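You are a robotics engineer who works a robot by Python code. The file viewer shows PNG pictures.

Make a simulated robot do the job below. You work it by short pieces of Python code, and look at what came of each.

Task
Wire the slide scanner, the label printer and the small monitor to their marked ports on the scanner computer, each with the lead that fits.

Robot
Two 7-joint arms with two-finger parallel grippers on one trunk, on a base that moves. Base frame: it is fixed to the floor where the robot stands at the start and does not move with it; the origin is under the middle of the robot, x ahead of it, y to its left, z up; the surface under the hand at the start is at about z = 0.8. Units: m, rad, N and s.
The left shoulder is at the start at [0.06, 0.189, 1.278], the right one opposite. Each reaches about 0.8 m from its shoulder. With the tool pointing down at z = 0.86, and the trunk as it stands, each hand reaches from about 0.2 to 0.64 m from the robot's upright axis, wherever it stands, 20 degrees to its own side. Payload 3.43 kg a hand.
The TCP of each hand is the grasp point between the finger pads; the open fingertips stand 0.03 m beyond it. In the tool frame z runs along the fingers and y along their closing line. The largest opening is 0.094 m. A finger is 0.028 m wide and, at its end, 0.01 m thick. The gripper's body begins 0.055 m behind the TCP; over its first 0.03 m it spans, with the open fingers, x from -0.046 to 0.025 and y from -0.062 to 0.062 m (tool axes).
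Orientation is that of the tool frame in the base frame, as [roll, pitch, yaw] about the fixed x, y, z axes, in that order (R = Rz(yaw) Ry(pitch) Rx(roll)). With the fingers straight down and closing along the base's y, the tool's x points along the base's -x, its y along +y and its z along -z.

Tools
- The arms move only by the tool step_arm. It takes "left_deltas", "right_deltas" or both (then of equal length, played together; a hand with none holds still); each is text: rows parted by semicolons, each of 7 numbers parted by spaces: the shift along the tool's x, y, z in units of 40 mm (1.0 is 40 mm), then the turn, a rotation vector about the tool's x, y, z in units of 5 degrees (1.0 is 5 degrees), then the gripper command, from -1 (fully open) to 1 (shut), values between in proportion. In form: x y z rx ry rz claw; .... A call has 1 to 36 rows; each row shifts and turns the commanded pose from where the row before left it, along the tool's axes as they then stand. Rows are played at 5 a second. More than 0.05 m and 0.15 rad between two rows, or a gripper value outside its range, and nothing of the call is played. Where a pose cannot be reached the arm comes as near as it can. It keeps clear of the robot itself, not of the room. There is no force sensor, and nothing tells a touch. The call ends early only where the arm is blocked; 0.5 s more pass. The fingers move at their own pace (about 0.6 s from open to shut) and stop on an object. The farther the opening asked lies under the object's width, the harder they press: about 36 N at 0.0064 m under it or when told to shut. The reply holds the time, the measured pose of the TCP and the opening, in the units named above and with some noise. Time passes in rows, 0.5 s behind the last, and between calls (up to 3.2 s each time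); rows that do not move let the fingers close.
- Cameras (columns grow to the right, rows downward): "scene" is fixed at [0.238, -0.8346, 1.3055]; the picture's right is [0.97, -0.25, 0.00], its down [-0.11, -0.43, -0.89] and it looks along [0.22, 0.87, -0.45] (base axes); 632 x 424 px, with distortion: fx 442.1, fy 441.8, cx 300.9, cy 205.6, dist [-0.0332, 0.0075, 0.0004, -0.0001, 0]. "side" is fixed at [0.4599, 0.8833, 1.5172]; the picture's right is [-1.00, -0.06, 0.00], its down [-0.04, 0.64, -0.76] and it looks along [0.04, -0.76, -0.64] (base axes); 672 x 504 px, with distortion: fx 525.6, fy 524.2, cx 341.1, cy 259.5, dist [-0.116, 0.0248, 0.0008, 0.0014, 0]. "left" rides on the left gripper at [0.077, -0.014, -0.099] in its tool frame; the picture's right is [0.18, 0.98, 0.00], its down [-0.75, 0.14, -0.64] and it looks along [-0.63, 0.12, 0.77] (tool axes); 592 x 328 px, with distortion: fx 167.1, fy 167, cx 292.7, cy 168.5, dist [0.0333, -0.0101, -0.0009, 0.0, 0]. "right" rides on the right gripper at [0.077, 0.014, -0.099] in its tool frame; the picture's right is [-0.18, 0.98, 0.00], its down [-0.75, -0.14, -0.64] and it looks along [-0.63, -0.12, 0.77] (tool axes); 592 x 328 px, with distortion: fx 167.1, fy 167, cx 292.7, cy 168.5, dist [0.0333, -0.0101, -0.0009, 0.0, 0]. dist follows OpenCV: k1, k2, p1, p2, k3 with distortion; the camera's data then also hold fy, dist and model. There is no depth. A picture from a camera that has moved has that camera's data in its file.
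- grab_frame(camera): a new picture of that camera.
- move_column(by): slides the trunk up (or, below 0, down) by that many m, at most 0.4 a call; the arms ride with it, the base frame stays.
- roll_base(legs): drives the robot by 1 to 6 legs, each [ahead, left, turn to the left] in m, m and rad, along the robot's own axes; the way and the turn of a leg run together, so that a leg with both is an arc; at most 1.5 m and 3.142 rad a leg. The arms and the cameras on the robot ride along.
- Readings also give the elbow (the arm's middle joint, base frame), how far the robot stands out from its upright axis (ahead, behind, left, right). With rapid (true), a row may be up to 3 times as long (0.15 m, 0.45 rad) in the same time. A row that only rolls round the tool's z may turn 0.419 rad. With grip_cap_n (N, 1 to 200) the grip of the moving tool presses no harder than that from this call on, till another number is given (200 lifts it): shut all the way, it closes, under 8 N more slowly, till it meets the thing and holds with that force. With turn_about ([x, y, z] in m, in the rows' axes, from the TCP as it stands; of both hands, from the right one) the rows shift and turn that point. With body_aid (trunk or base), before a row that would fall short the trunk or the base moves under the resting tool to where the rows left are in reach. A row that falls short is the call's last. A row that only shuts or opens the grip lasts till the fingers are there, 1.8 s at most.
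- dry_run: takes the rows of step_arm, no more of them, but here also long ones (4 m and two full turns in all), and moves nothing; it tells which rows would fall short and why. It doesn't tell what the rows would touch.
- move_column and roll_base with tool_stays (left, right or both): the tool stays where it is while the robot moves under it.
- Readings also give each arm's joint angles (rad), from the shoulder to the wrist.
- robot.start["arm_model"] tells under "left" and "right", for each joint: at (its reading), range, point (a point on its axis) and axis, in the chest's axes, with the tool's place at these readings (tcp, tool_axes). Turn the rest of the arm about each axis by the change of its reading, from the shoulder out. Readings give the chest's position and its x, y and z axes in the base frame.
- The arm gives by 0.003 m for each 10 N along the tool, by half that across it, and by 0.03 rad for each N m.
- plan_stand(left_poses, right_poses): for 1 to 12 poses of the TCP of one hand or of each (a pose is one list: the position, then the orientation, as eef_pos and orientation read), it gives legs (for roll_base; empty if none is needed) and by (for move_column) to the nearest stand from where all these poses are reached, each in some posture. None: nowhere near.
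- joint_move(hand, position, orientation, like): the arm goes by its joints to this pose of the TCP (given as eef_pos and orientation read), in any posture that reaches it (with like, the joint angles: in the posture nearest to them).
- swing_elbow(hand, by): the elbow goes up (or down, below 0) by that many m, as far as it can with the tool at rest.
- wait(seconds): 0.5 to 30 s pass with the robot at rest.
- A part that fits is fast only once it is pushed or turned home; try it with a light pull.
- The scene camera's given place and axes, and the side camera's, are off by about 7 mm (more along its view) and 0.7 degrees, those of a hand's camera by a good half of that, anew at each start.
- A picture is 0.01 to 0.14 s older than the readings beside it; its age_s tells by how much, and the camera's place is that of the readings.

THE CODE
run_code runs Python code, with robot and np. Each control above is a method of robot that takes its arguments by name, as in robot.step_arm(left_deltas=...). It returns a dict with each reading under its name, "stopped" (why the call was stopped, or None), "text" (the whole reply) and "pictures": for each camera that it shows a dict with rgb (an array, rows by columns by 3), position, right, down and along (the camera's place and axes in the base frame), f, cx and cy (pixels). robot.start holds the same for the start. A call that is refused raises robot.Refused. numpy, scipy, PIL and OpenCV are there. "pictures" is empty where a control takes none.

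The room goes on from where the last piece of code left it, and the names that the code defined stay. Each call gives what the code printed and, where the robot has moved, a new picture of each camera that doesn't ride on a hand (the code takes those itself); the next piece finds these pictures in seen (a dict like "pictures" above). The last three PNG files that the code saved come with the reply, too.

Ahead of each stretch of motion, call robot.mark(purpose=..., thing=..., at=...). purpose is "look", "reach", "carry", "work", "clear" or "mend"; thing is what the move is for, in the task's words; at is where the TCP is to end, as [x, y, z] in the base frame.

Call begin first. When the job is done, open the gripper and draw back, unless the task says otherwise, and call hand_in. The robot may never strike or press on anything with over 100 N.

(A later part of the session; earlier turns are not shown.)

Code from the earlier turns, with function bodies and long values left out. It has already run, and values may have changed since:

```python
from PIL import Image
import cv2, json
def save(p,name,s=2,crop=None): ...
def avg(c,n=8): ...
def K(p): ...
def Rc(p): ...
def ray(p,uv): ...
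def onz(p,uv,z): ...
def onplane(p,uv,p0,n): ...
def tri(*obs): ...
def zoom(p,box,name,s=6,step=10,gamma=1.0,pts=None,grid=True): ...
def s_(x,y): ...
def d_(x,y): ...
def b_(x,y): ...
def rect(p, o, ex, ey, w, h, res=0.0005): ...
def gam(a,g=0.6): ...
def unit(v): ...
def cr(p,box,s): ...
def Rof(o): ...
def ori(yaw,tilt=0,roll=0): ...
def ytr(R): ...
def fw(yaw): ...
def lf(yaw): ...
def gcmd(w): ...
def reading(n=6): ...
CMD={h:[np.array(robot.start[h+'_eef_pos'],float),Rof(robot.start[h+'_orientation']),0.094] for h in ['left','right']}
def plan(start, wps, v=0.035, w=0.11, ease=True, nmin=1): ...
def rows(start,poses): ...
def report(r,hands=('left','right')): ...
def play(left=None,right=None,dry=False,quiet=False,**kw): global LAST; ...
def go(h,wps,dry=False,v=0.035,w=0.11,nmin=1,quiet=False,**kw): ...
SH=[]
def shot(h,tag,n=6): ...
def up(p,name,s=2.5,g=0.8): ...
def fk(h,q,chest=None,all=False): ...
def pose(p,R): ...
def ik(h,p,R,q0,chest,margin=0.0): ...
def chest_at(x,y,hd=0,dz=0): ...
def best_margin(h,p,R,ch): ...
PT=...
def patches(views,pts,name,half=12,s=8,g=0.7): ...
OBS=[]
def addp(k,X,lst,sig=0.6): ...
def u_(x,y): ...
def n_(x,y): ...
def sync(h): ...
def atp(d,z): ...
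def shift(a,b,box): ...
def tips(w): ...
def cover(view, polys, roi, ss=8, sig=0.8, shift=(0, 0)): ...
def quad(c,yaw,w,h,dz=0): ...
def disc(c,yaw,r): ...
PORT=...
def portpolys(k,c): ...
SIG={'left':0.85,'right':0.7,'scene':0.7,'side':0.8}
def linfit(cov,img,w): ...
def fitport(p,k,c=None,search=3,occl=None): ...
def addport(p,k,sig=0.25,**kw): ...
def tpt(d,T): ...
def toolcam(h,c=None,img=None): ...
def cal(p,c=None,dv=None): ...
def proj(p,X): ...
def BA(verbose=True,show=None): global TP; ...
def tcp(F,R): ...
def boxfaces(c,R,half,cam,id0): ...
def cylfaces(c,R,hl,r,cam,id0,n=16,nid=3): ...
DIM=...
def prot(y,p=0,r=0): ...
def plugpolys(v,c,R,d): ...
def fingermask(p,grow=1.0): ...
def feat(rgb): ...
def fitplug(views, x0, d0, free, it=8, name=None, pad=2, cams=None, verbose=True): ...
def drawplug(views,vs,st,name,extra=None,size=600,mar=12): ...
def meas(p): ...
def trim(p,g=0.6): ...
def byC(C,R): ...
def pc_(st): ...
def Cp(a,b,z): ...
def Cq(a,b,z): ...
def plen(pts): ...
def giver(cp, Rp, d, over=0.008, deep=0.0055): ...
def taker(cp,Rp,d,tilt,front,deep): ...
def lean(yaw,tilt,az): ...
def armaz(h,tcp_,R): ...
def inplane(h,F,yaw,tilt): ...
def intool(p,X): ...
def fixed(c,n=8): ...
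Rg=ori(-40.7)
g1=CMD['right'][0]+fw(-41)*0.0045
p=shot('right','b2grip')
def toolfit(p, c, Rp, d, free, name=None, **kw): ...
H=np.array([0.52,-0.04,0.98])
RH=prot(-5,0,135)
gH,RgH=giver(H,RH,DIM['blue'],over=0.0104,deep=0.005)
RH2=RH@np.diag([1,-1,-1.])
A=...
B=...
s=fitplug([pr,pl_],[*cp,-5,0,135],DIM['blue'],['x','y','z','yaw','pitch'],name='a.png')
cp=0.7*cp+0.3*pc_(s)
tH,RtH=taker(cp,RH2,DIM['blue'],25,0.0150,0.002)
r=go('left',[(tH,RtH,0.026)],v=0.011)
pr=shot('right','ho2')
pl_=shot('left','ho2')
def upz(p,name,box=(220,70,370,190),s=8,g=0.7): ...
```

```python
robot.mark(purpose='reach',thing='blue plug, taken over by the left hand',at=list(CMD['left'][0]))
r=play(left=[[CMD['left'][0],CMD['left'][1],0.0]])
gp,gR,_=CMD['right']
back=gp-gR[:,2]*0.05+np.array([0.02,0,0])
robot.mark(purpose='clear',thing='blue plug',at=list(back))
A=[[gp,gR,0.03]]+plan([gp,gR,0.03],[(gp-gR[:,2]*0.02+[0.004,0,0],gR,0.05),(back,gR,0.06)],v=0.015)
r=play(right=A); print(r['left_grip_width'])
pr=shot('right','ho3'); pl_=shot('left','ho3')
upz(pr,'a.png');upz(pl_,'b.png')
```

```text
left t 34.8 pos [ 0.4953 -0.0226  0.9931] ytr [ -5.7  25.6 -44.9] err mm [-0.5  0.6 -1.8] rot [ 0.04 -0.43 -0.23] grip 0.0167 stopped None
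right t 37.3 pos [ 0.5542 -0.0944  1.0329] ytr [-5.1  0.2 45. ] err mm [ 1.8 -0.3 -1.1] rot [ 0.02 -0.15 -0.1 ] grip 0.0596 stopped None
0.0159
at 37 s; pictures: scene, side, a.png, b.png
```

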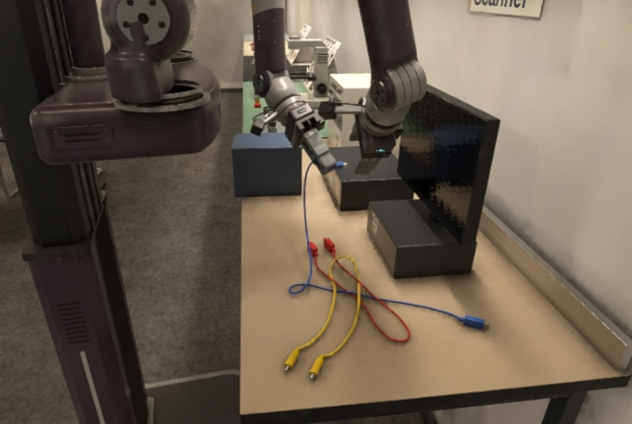

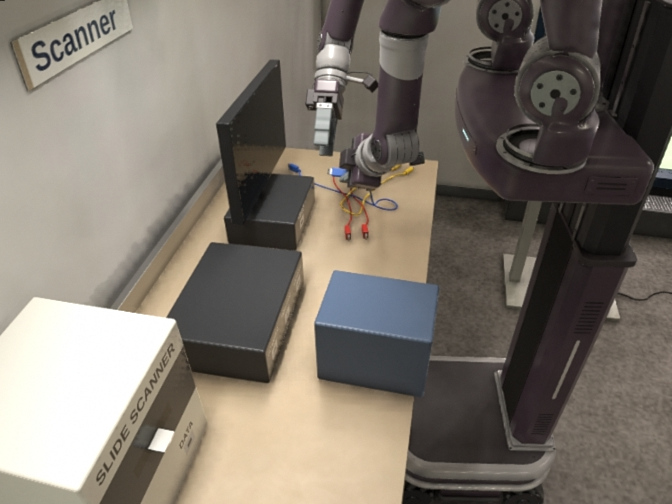

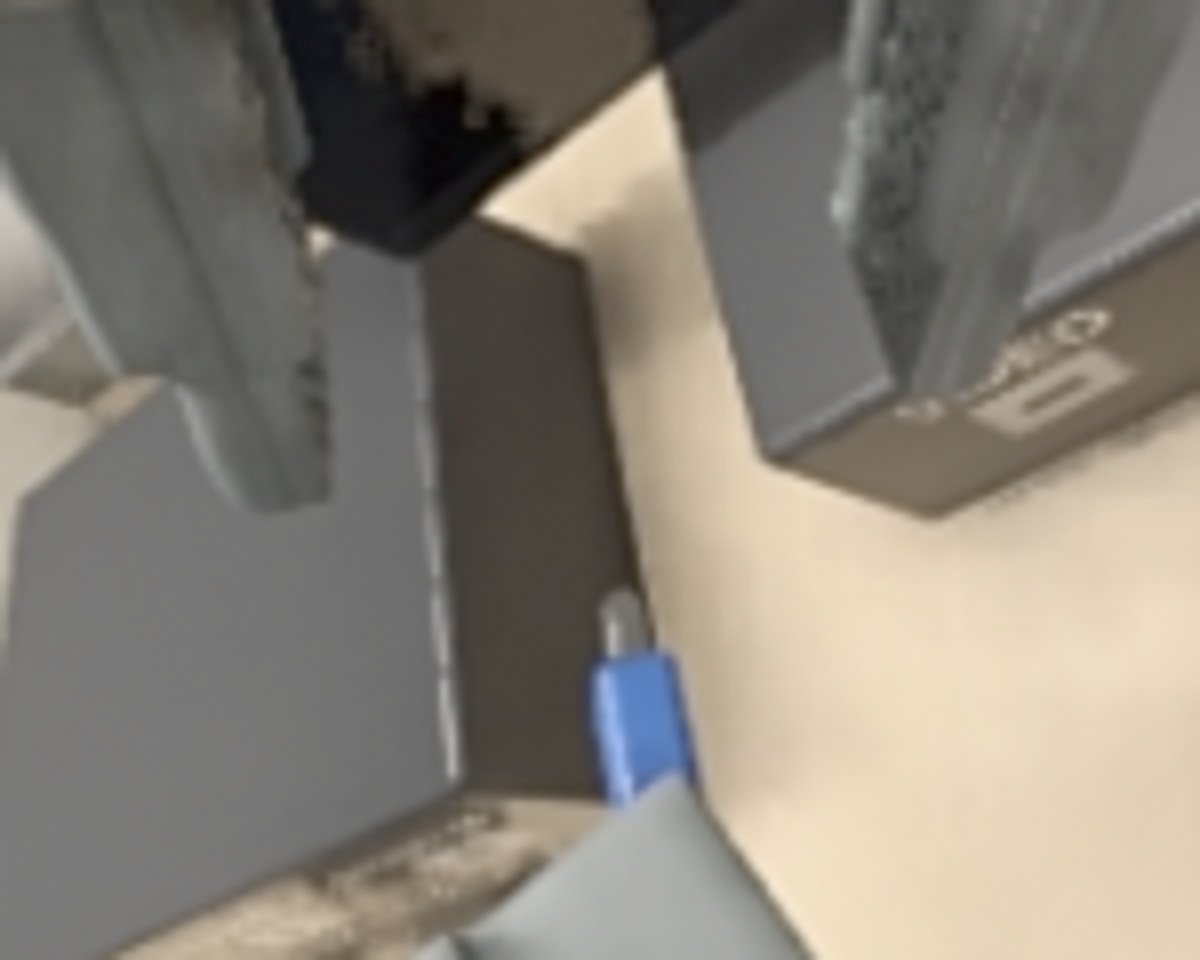

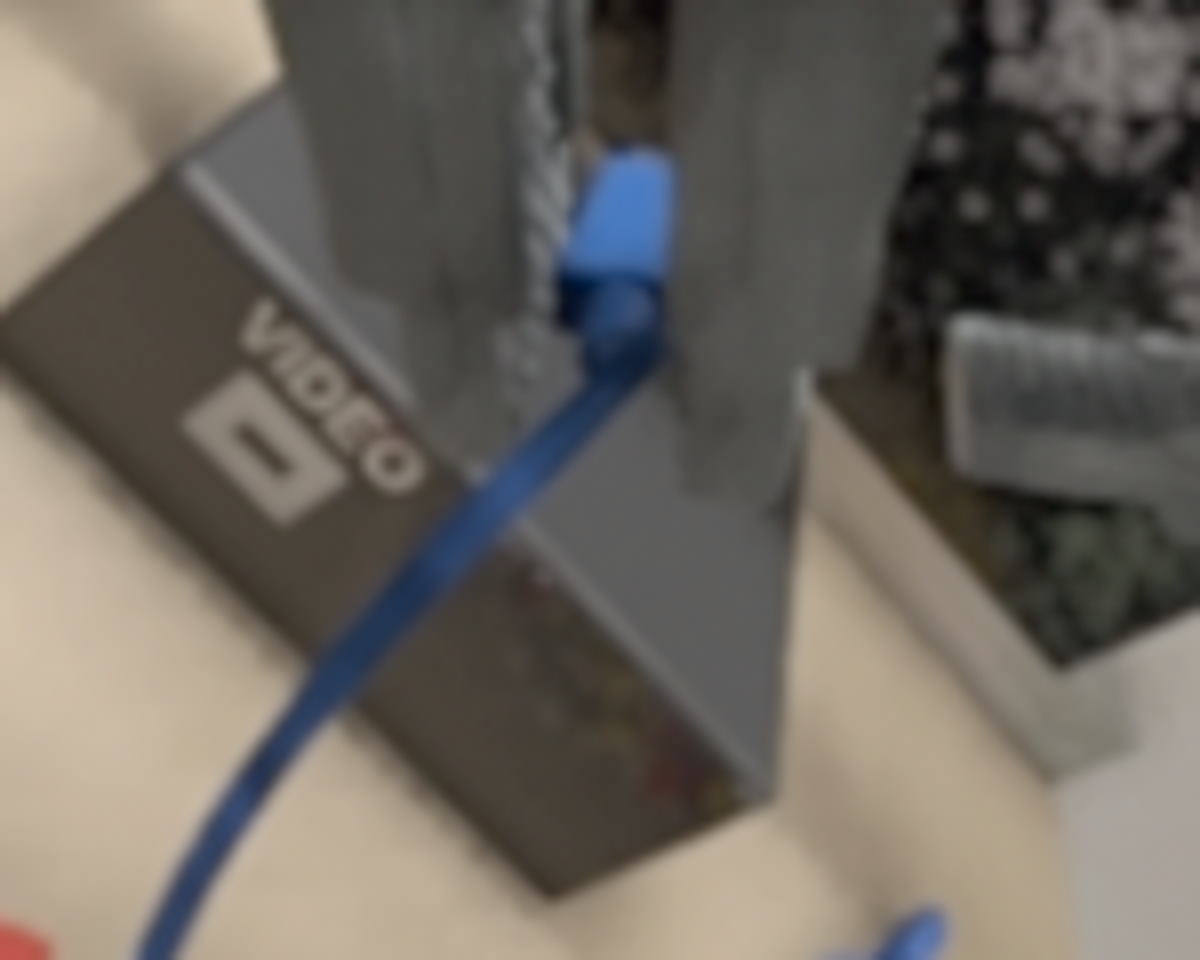

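```python
def chroma(rgb,col):
    a=rgb.astype(float); s=a.sum(2)+30
    if col=='blue': c=(a[...,2]-a[...,0])/s; return (np.clip((c-0.02)/0.16,0,1)*100)[...,None]
    if col=='red': c=(a[...,0]-a[...,1])/s; return (np.clip((c-0.06)/0.16,0,1)*100)[...,None]
    c=(a[...,1]-a[...,2])/s; return (np.clip((c-0.1)/0.14,0,1)*100)[...,None]
def heldcam(p,holder,tilt):
    # camera of picture p expressed in the holder's level plug frame (origin TCP)
    M=ori(0,tilt)
    if p['hand']==holder['hand']: v=dict(toolcam(p['hand']))
    else:
        v=dict(cal(p)); Rh=holder['R']; v['position']=Rh.T@(v['position']-meas(holder))
        for k in ['right','down','along']: v[k]=Rh.T@v[k]
    for k in ['position','right','down','along']: v[k]=M@v[k]
    v['rgb']=p['rgb']; return v
def nominal(d,tilt,front,deep):
    t,Rt=taker(np.zeros(3),np.eye(3),d,tilt,front,deep); return -t
c_n=nominal(DIM['blue'],25,0.015,0.002); print(c_n)
vl,vr=heldcam(pl_,pl_,25),heldcam(pr,pl_,25)
def mk(c,d,yaw=0,pitch=0,roll=0): return dict(x=c[0],y=c[1],z=c[2],yaw=yaw,pitch=pitch,roll=roll,**d)
DIM['blue'].update(W=0.0158)
drawplug([pl_,pr],[vl,vr],mk(c_n,DIM['blue']),'a.png',size=750,mar=8)
```

```text
[ 0.0246 -0.     -0.0194]
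at 37 s; pictures: a.png
```

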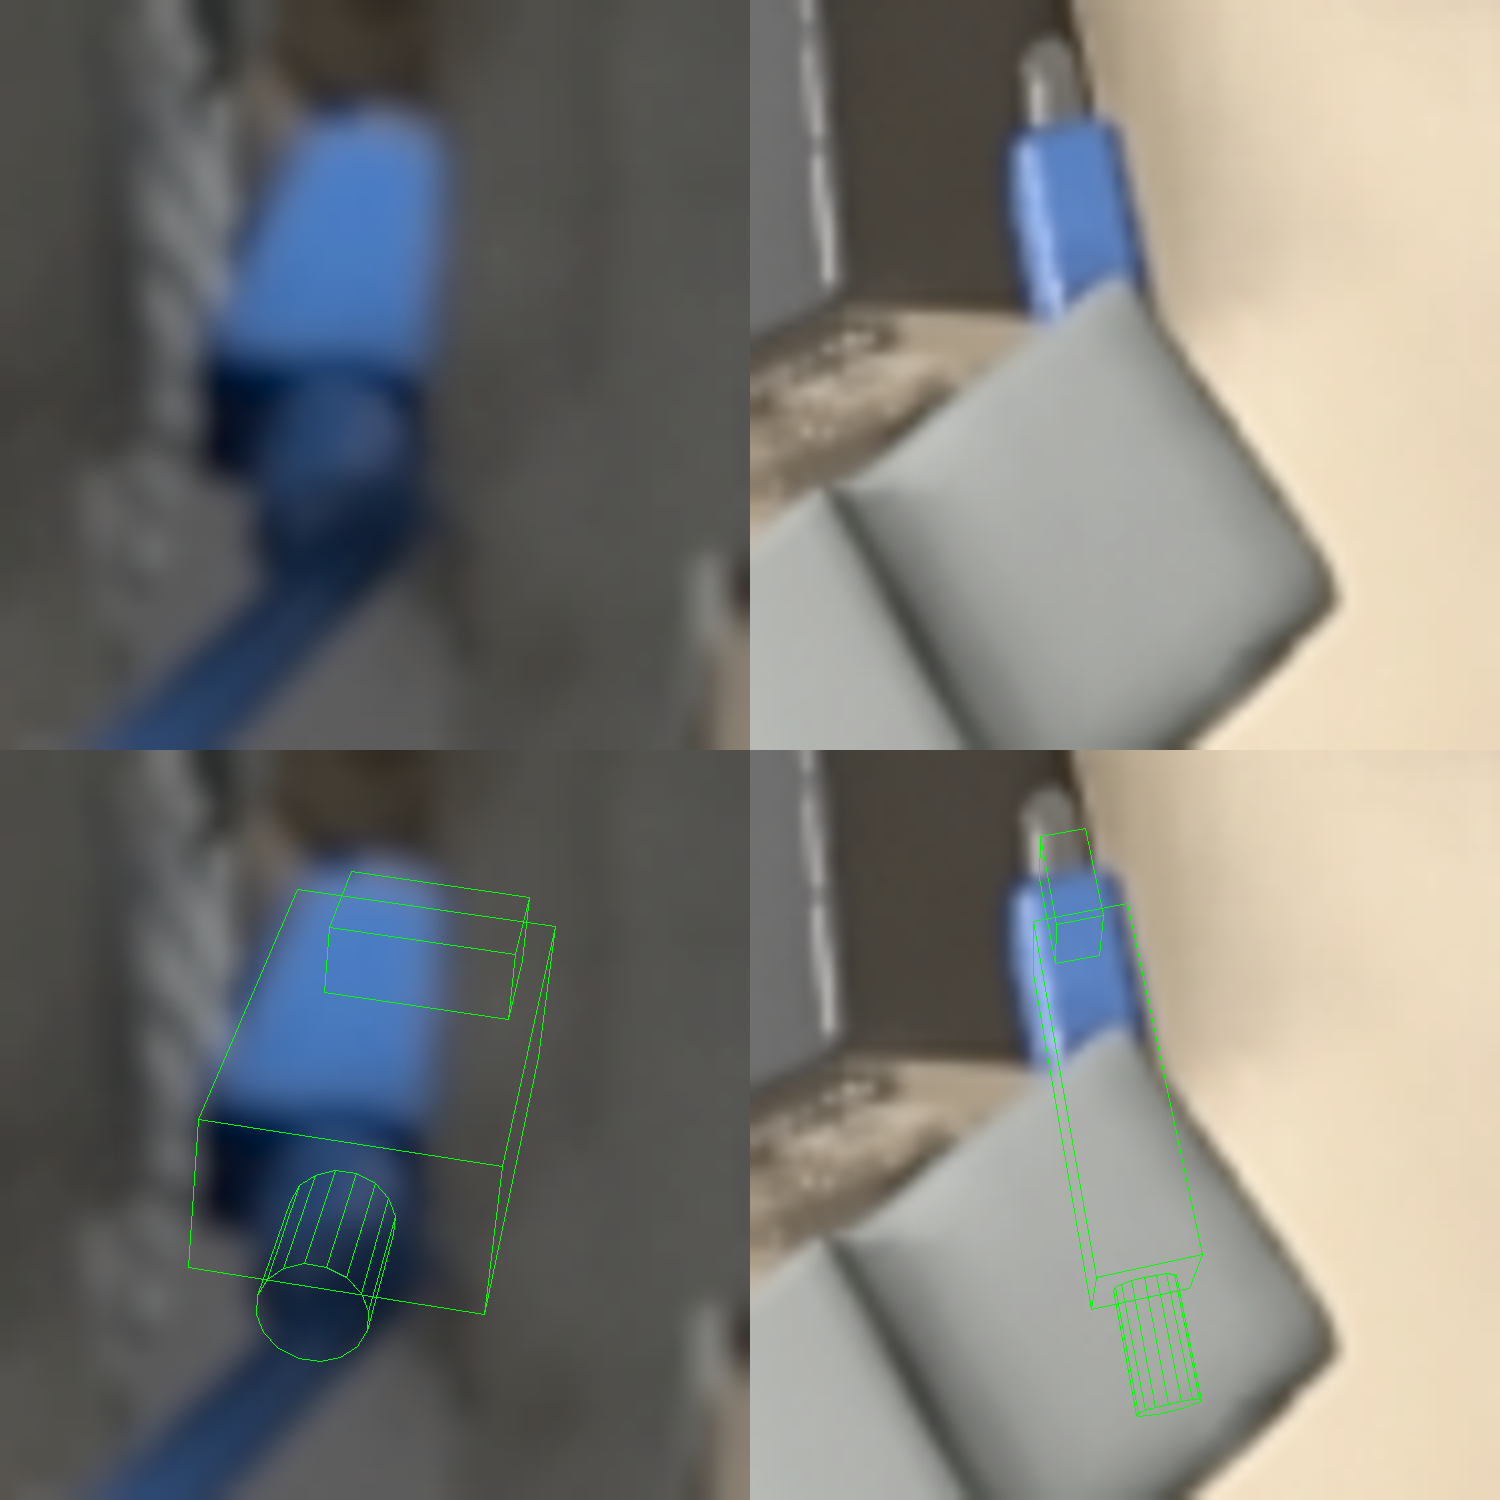

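```python
def fmask(v,w,tilt,grow=1):
    # holder's fingers in the level plug frame, seen by camera v
    M=ori(0,tilt); m=np.zeros(v['rgb'].shape[:2],np.uint8); cam=M.T@v['position']
    for s in (1,-1):
        if s*cam[1]<w/2-0.002: continue   # this finger cannot hide the plug
        for (t,z0,z1) in ((0.011,0.008,0.0305),(0.019,-0.055,0.008)):
            X=np.array([(x,s*(w/2-0.002+y),z) for x in (-0.0142,0.0142) for y in (0,t+0.002) for z in (z0,z1)])@M.T
            cv2.fillConvexPoly(m,cv2.convexHull(np.round(proj(v,X)*16).astype(np.int32)),1,8,4)
    return cv2.dilate(m,np.ones((3,3),np.uint8),iterations=grow).astype(float) if grow else m.astype(float)
def heldfit(vs,st0,free,col,w,tilt,prior={},it=8,name=None):
    st=dict(st0); step={k:(1.5 if k in('yaw','pitch','roll') else 0.0003) for k in free}
    def polys(v,s): return plugpolys(v,pc_(s),prot(s['yaw'],s['pitch'],s['roll']),s)
    for k in range(it):
        ctx=[]
        for v in vs:
            pl=polys(v,st); uv=np.vstack([proj(v,P3) for _,P3 in pl]); roi=(int(uv[:,0].min())-8,int(uv[:,1].min())-8,int(uv[:,0].max())+9,int(uv[:,1].max())+9)
            sil=1-cover(v,[a for a in pl if a[0]<9],roi,sig=0.3)[0]; wt=cv2.dilate((sil>0.4).astype(np.uint8),np.ones((3,3),np.uint8),iterations=3 if k<3 else 2).astype(float)
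            wt*=1-fmask(v,w,tilt)[roi[1]:roi[3],roi[0]:roi[2]]; a=v['rgb'][roi[1]:roi[3],roi[0]:roi[2]]
            ctx.append((v,roi,wt,a.astype(float)@np.array({'blue':[[-1],[0],[1.]],'red':[[1],[-1],[0.]],'yellow':[[0],[1],[-1.]]}[col]),SIG[v['hand']]))
        def f(s): return np.r_[np.concatenate([linfit(cover(v,polys(v,s),roi,ss=10,sig=sg),img,wt)[0].ravel() for v,roi,wt,img,sg in ctx])/25,[(s[a]-m)/sd for a,(m,sd) in prior.items()]]
        e=f(st); J=np.stack([(f({**st,a:st[a]+step[a]})-f({**st,a:st[a]-step[a]}))/2 for a in free],1)
        dx=np.clip(-np.linalg.solve(J.T@J+0.02*np.eye(len(free)),J.T@e),-4,4)
        for a,d in zip(free,dx): st[a]+=d*step[a]
    print({k:round(float(st[k]),4) for k in dict.fromkeys(['x','y','z','yaw','pitch']+free)},'sd',[round(float(x*step[a]),4) for a,x in zip(free,np.sqrt(np.diag(np.linalg.inv(J.T@J))))])
    if name: drawplug(vs,vs,st,name,size=750,mar=8)
    return st
hs=heldfit([vl,vr],mk(c_n+[0.0027,0,0.0012],DIM['blue']),['x','y','z','pitch','yaw'],'blue',0.0159,25,prior={'pitch':(0,1.5),'yaw':(0,1),'y':(0,0.0005)},name='a.png')
```

```text
{'x': 0.0278, 'y': -0.0005, 'z': -0.0184, 'yaw': -0.5482, 'pitch': 1.4814} sd [0.0001, 0.0001, 0.0001, 0.4131, 0.5445]
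at 37 s; pictures: a.png
```

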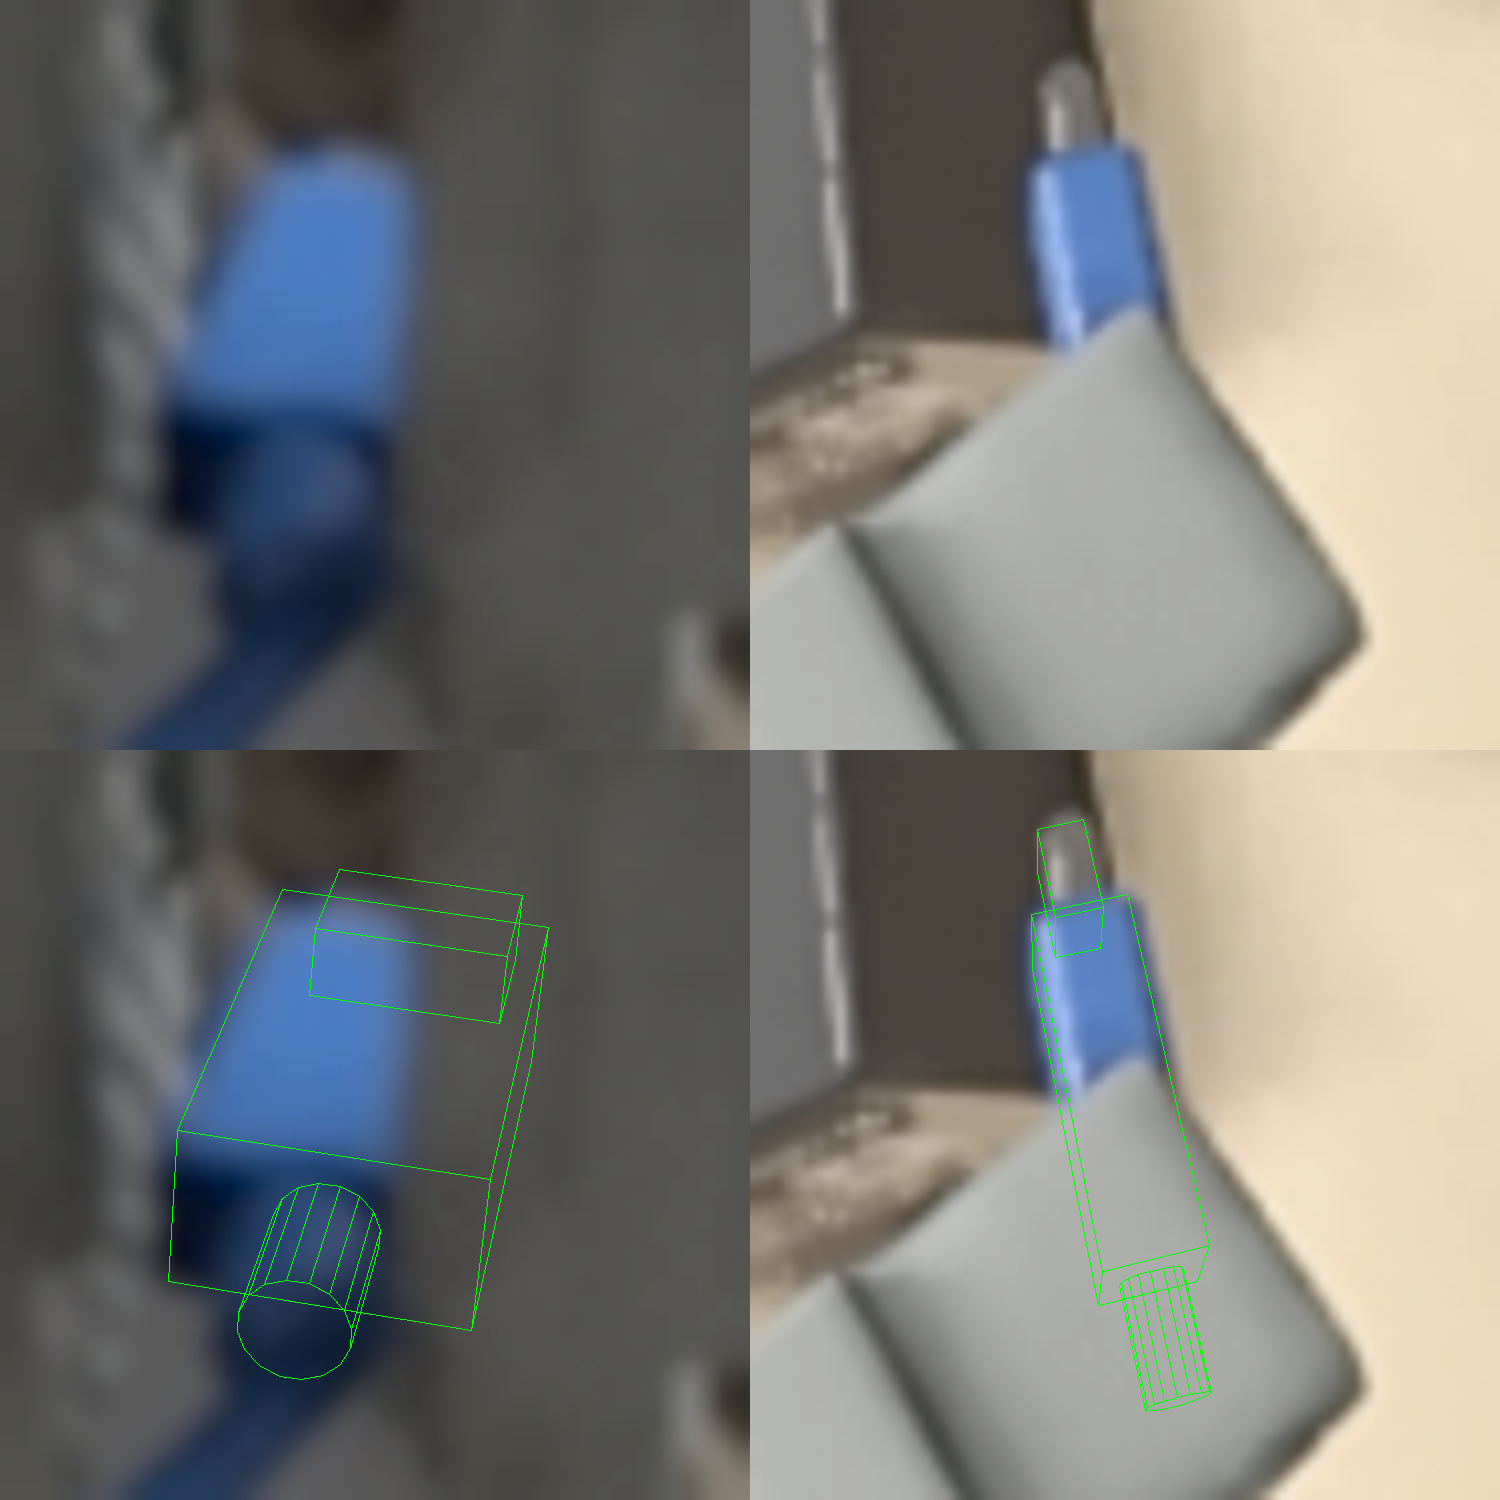

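```python
trim(pl_,0.5);trim(pr,0.5)
HS=dict(hs); HS.update(y=-0.0003,yaw=-0.3,pitch=1.0)
B=plan(CMD['left'],[((0.49,0.02,1.10),ori(-5,22,-30),0),((0.50,0.09,1.23),ori(-7,22,-12),0),((0.54,0.22,1.26),ori(-9,25,0),0)],v=0.028,w=0.08)
A=plan(CMD['right'],[((0.55,-0.20,1.05),ori(-5,0,25),0.06),((0.50,-0.32,1.02),ori(0,0,0),0.06)],v=0.03,w=0.09)
Rd=ori(-9,25); 
def plugtcp(tip,yaw,tilt,hs,d,pitch=0):
    # TCP pose that puts the held plug's tip end at 'tip', pointing along yaw
    Rl=prot(yaw,pitch,0)@prot(hs['yaw'],hs['pitch'],0).T
    t=pc_(hs)+prot(hs['yaw'],hs['pitch'],0)[:,0]*(d['L']/2+d['l'])
    return np.array(tip)-Rl@t, Rl@ori(0,tilt)
DIM['blue'].update(l=0.009)
pre=plugtcp(PT['DATA']-fw(-9)*0.035+[0,0,0.012],-9,25,HS,DIM['blue']); print(pre[0])
B2=plan(B[-1],[((0.59,0.40,1.13),Rd,0),(pre[0]+[-0.005,-0.01,0.1],Rd,0),(*pre,0)],v=0.03)
r=play(left=B+B2,right=A,dry=True)
if 'every row' in r['text']:
    robot.mark(purpose='carry',thing='blue lead to the slide scanner',at=list(pre[0]))
    r=play(left=B,right=A); print(r['left_joint angles'],r['right_joint angles'])
    pr=shot('right','heap2'); up(pr,'a.png')
```

```text
[0.6238 0.5081 0.8701]
every row is in reach
left t 41.3 pos [0.5412 0.2202 1.2603] ytr [-8.9 25.1  0.1] err mm [1.2 0.2 0.3] rot [ 0.07 -0.11  0.07] grip 0.016 stopped None
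right t 41.3 pos [ 0.501  -0.3198  1.0207] ytr [ 0.2 -0.2 -0.1] err mm [1.  0.2 0.7] rot [-0.09  0.17  0.21] grip 0.0596 stopped None
[0.18, 0.054, -0.213, 2.417, 0.304, 0.483, -0.579] [0.426, 0.33, 0.702, 1.808, 0.0, 0.302, -0.428]
at 41 s; pictures: scene, side, a.png
```

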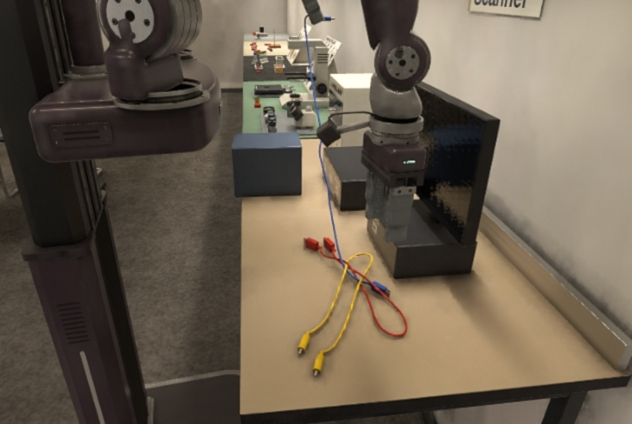

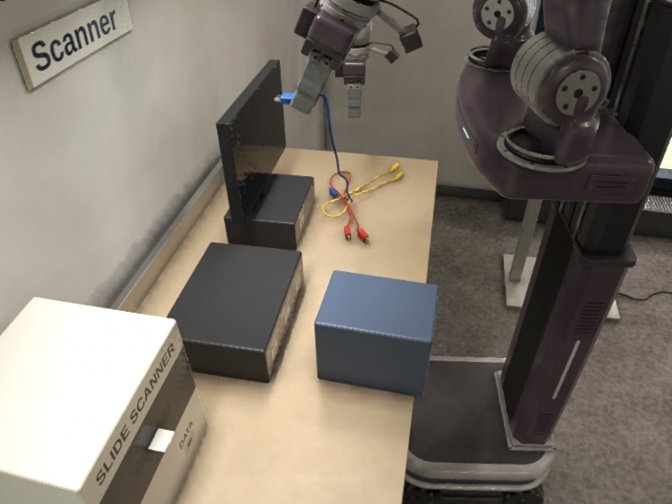

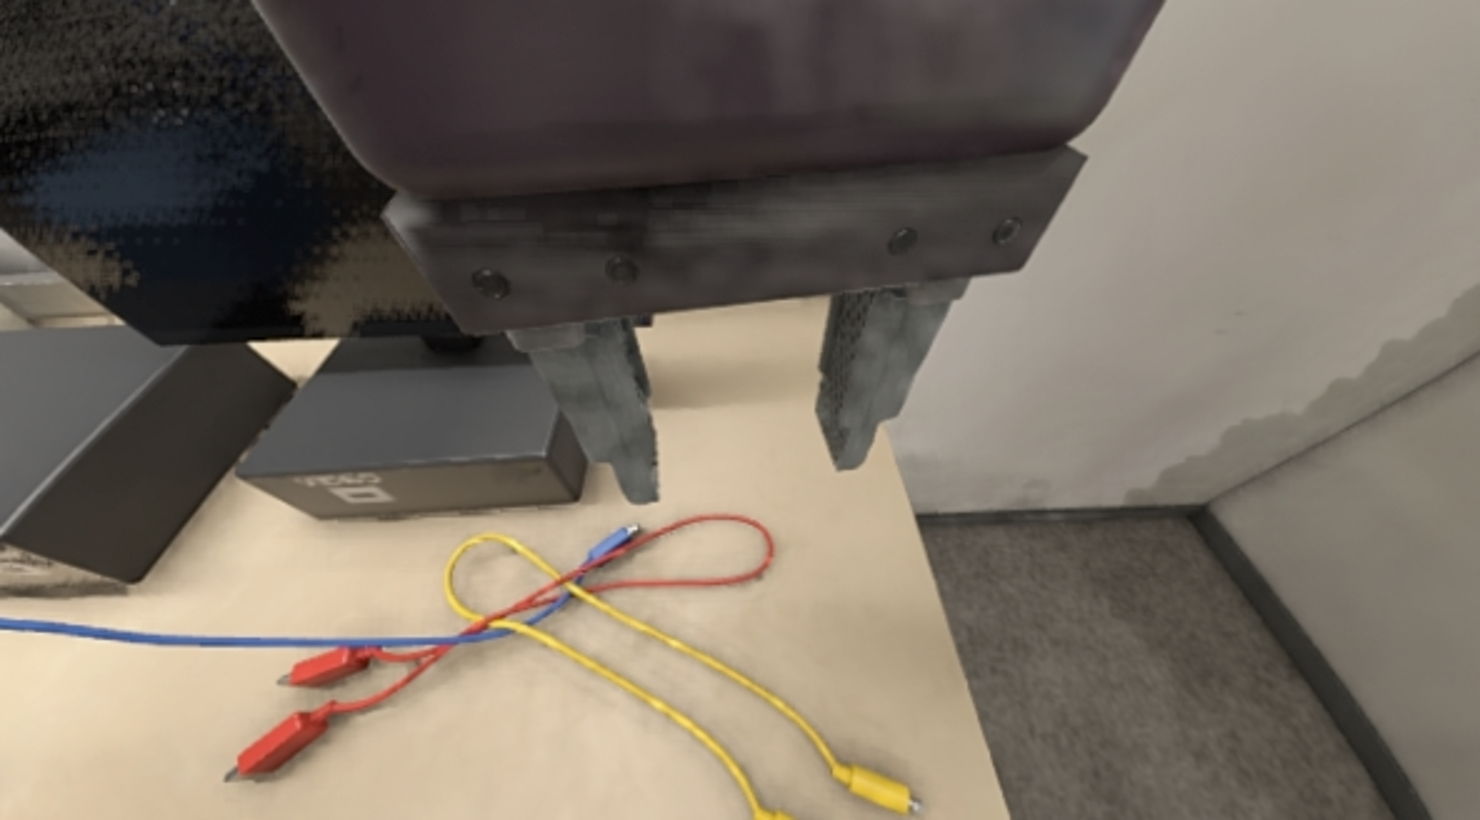

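```python
B=plan(CMD['left'],[((0.565,0.29,1.31),Rd,0),((0.60,0.39,1.30),Rd,0)],v=0.022)
B2=plan(B[-1],[((0.62,0.49,1.2),Rd,0),(pre[0]+[-0.005,0,0.1],Rd,0),(*pre,0)],v=0.03)
r=play(left=B+B2,dry=True)
if 'every row' in r['text']:
    r=play(left=B); print(r['left_joint angles'])
    pr=shot('right','heap3'); up(pr,'a.png')
```

```text
every row is in reach
left t 44.0 pos [0.6004 0.3897 1.3003] ytr [-8.9 25.1  0.1] err mm [ 0.4 -0.3  0.3] rot [ 0.07 -0.11  0.07] grip 0.016 stopped None
[0.613, 0.38, -0.246, 1.908, 0.415, 0.819, -1.014]
at 44 s; pictures: scene, side, a.png
```

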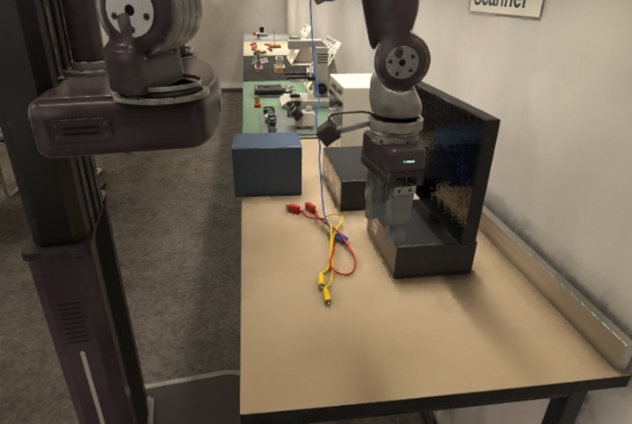

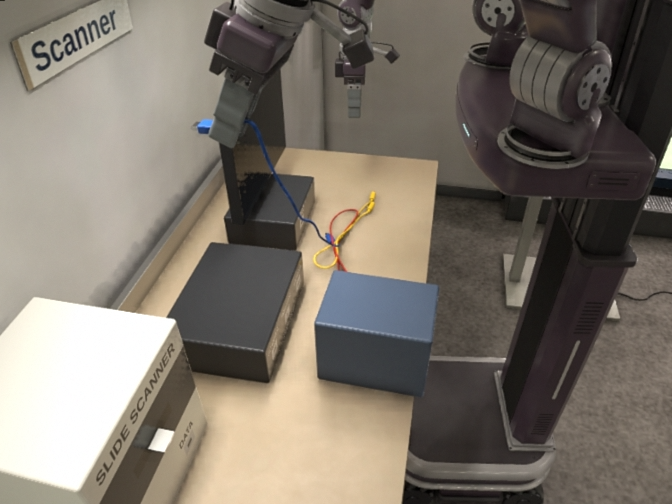

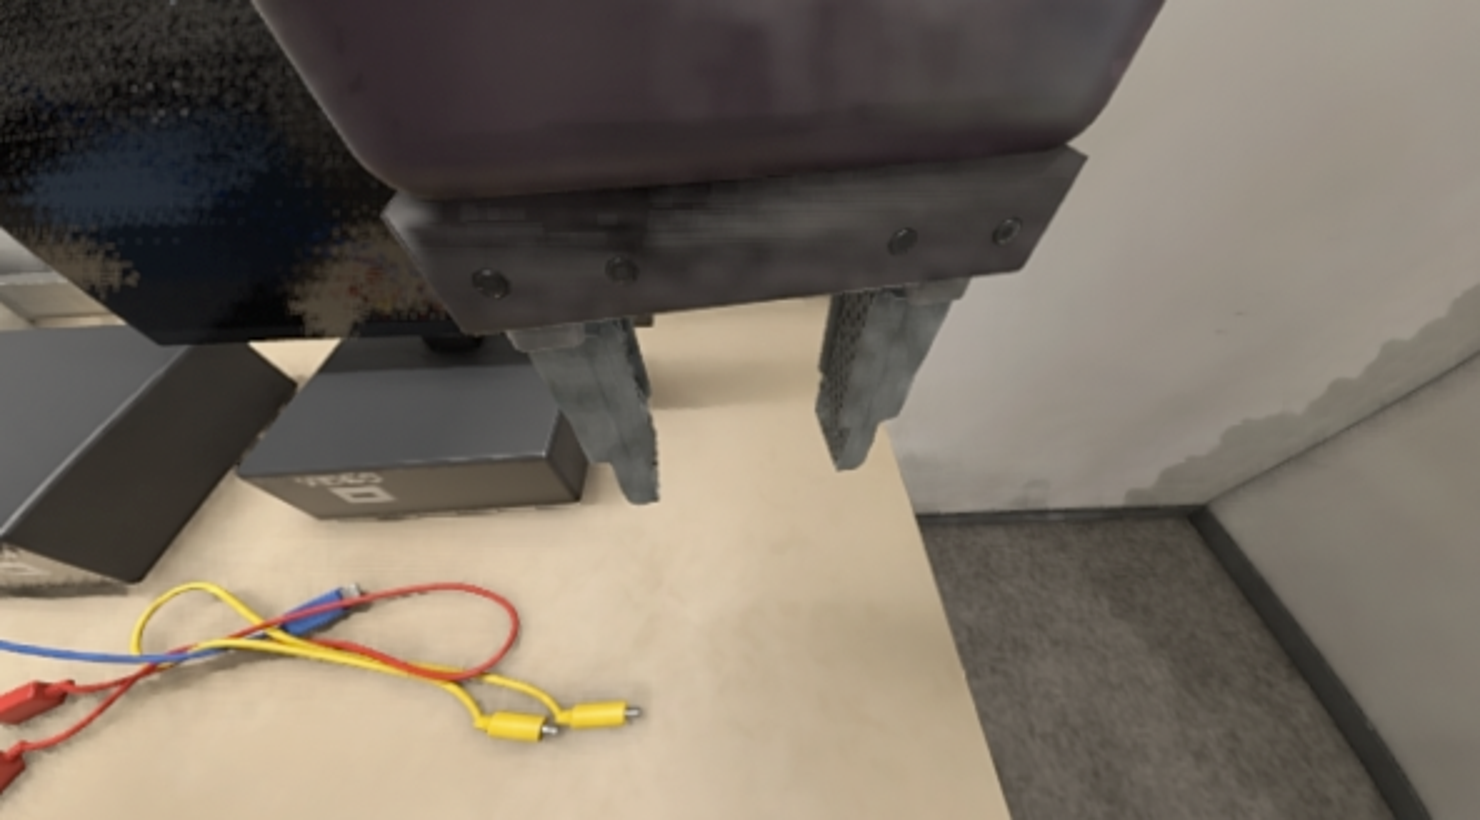

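```python
q=cal(pr)
im=rect(q,[0.62,0.2,0.806],[0,-1,0],[-1,0,0],0.48,0.26,0.0003); Image.fromarray(gam(im,0.9)).save('a.png')
S4=fixed('scene');D4=fixed('side')
zoom(S4,(270,190,380,320),'b.png',9,10,0.8,grid=False); zoom(D4,(290,180,390,285),'c.png',10,10,0.8,grid=False)
```

```text
at 44 s; pictures: a.png, b.png, c.png
```

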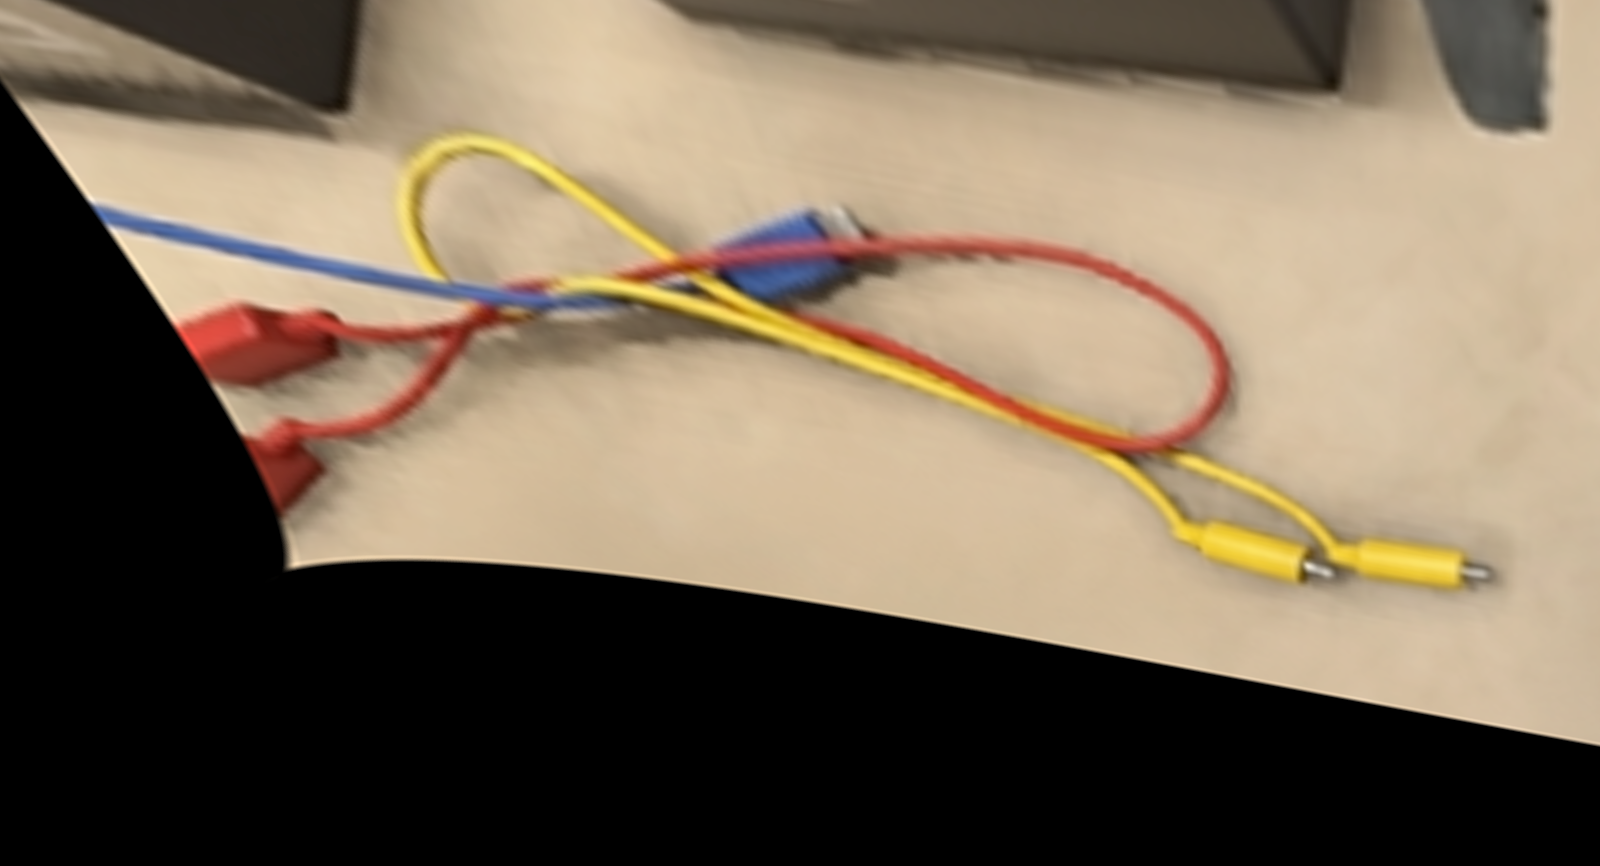

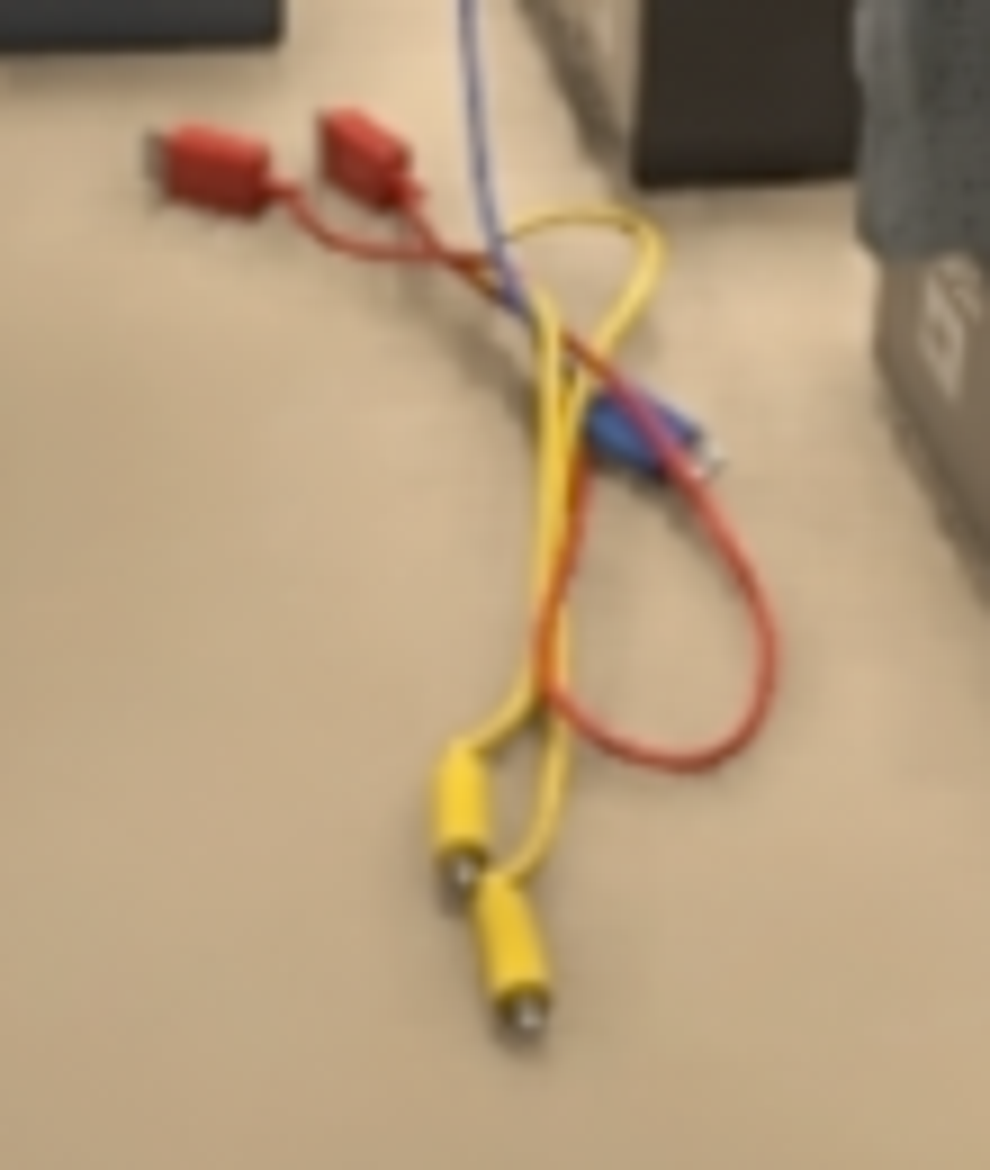

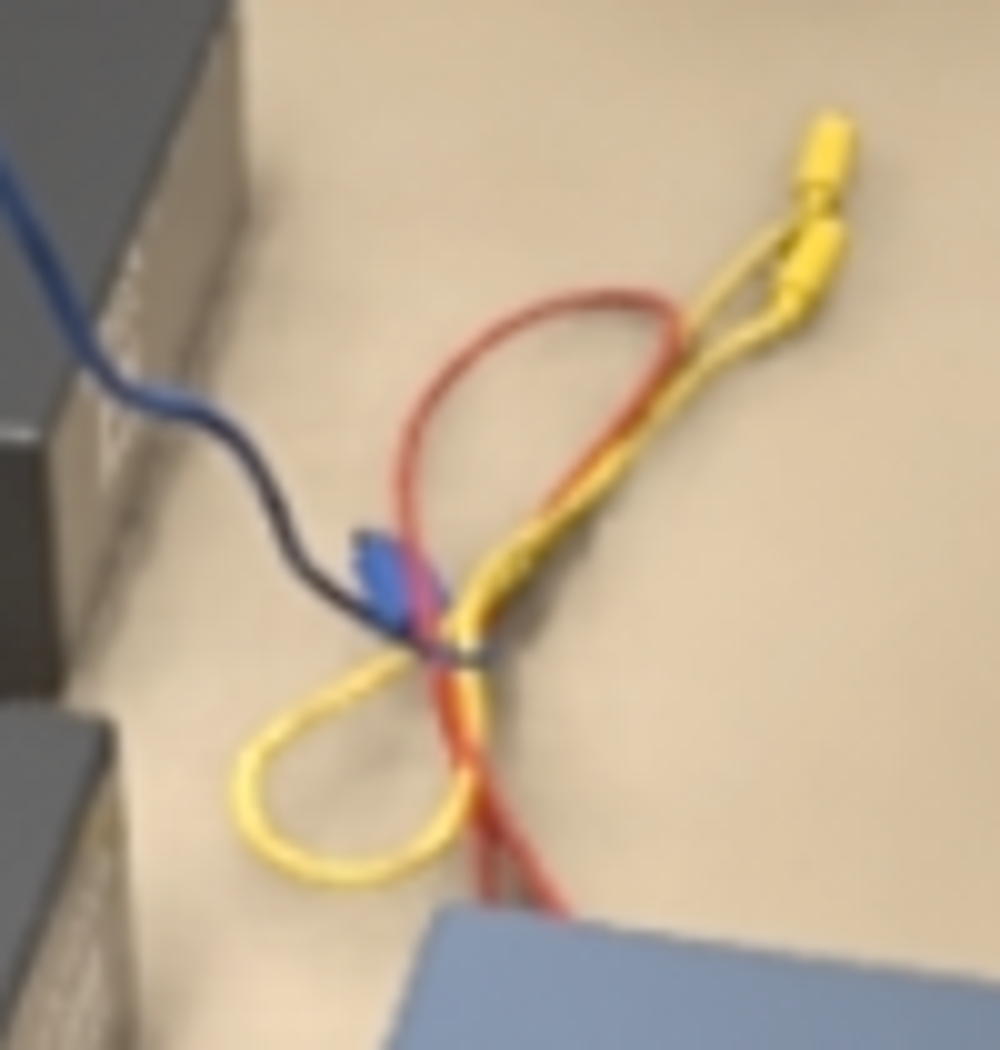

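```python
trim(pr,0.5)
Gb=np.array([0.502,-0.09,0.8345]); Rb=ori(67,0)
A=plan(CMD['right'],[((0.502,-0.16,0.95),ori(50,0),0.045),(Gb+[0,-0.003,0.05],Rb,0.036),(Gb,Rb,0.036)],v=0.03,w=0.11)
Zp=plan(A[-1],[(Gb+[-0.005,-0.02,0.03],Rb,0),(Gb+[-0.04,-0.17,0.05],Rb,0)],v=0.02)
r=play(right=A+Zp,dry=True)
if 'every row' in r['text']:
    robot.mark(purpose='mend',thing='yellow and red leads caught on the blue plug',at=list(Gb))
    r=play(right=A); pr=shot('right','bundle'); up(pr,'a.png')
```

```text
every row is in reach
right t 48.2 pos [ 0.5019 -0.0883  0.8327] ytr [66.8 -0.   0.1] err mm [-0.1  1.7 -1.8] rot [ 0.04  0.08 -0.16] grip 0.0367 stopped None
at 48 s; pictures: scene, side, a.png
```

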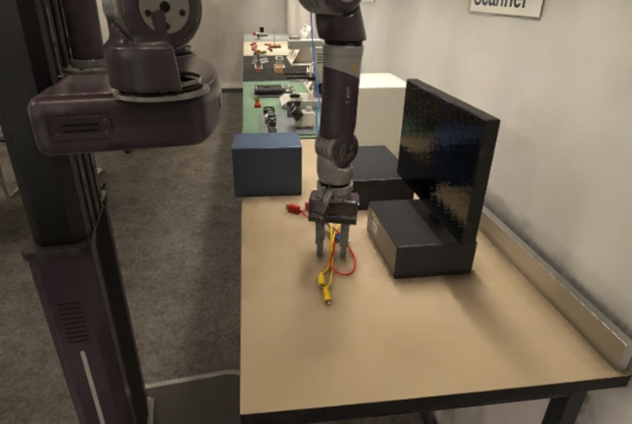

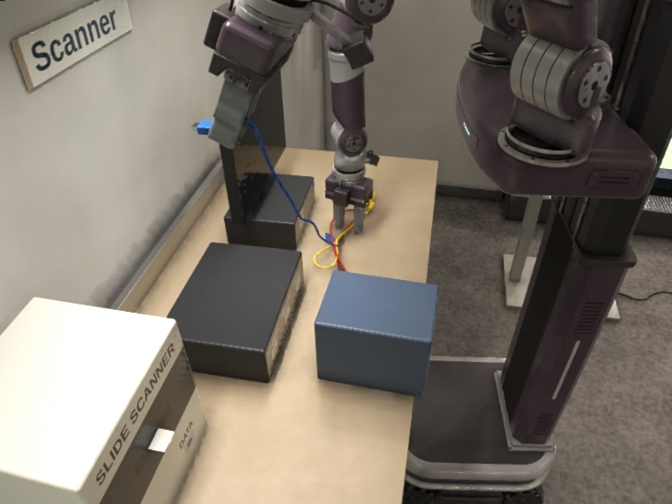

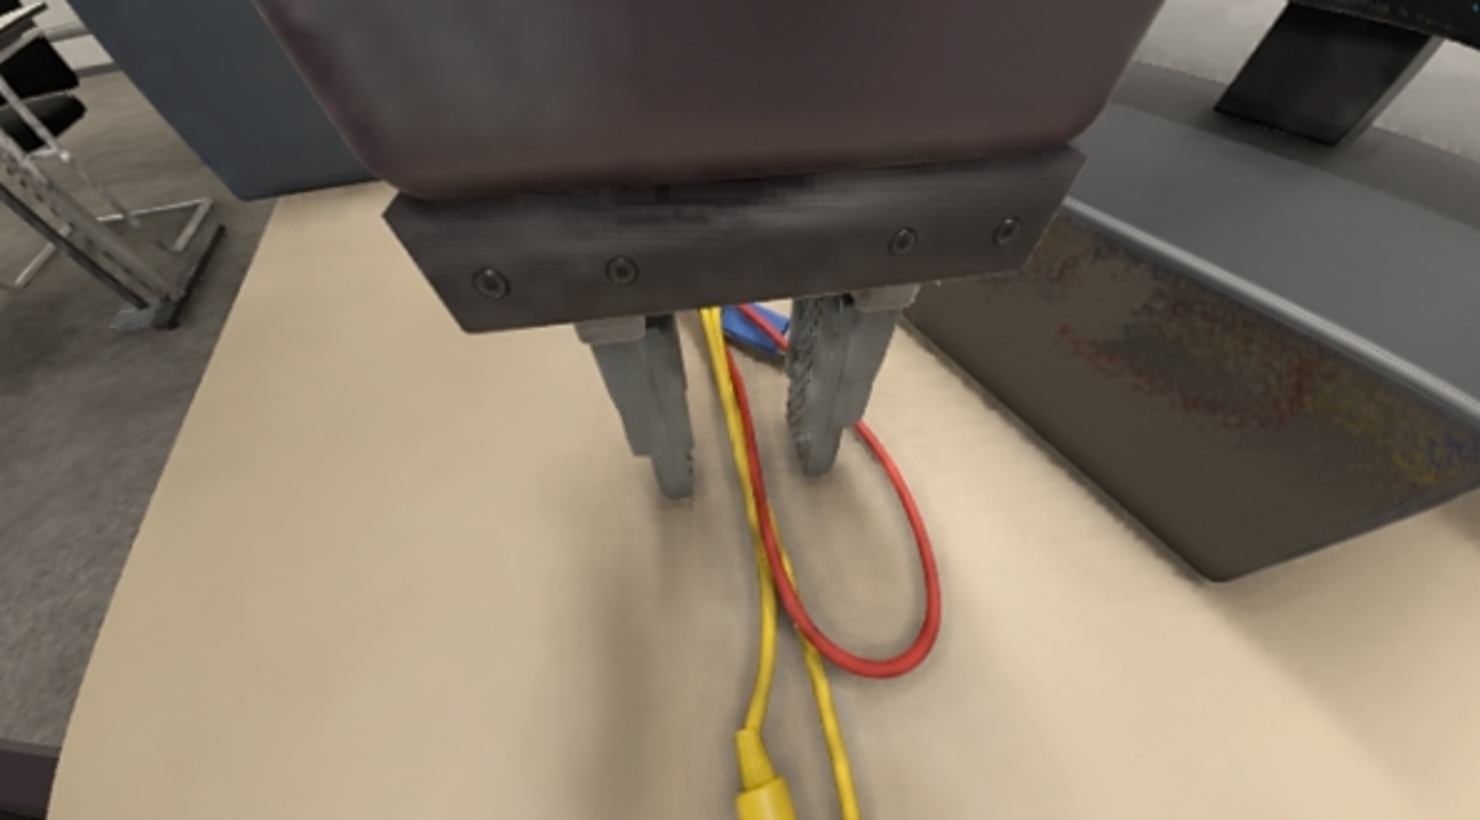

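```python
robot.mark(purpose='mend',thing='yellow and red leads caught on the blue plug',at=list(Gb+[-0.025,-0.08,0.04]))
A=[[Gb,Rb,0.0]]+plan([Gb,Rb,0],[(Gb+[-0.005,-0.015,0.025],Rb,0),(Gb+[-0.025,-0.08,0.04],Rb,0)],v=0.012)
r=play(right=A,grip_cap_n=12); print(r['left_eef_pos'],r['left_grip_width'])
pr=shot('right','strip1'); up(pr,'a.png')
D4=fixed('side'); zoom(D4,(280,150,410,285),'c.png',8,10,0.8,grid=False)
```

```text
right t 53.1 pos [ 0.4772 -0.171   0.8728] ytr [66.9 -0.  -0. ] err mm [ 0.2 -1.  -1.7] rot [-0.01 -0.03 -0.1 ] grip 0.0064 stopped None
[0.6002, 0.3901, 1.2998] 0.016
at 56 s; pictures: scene, side, a.png, c.png
```

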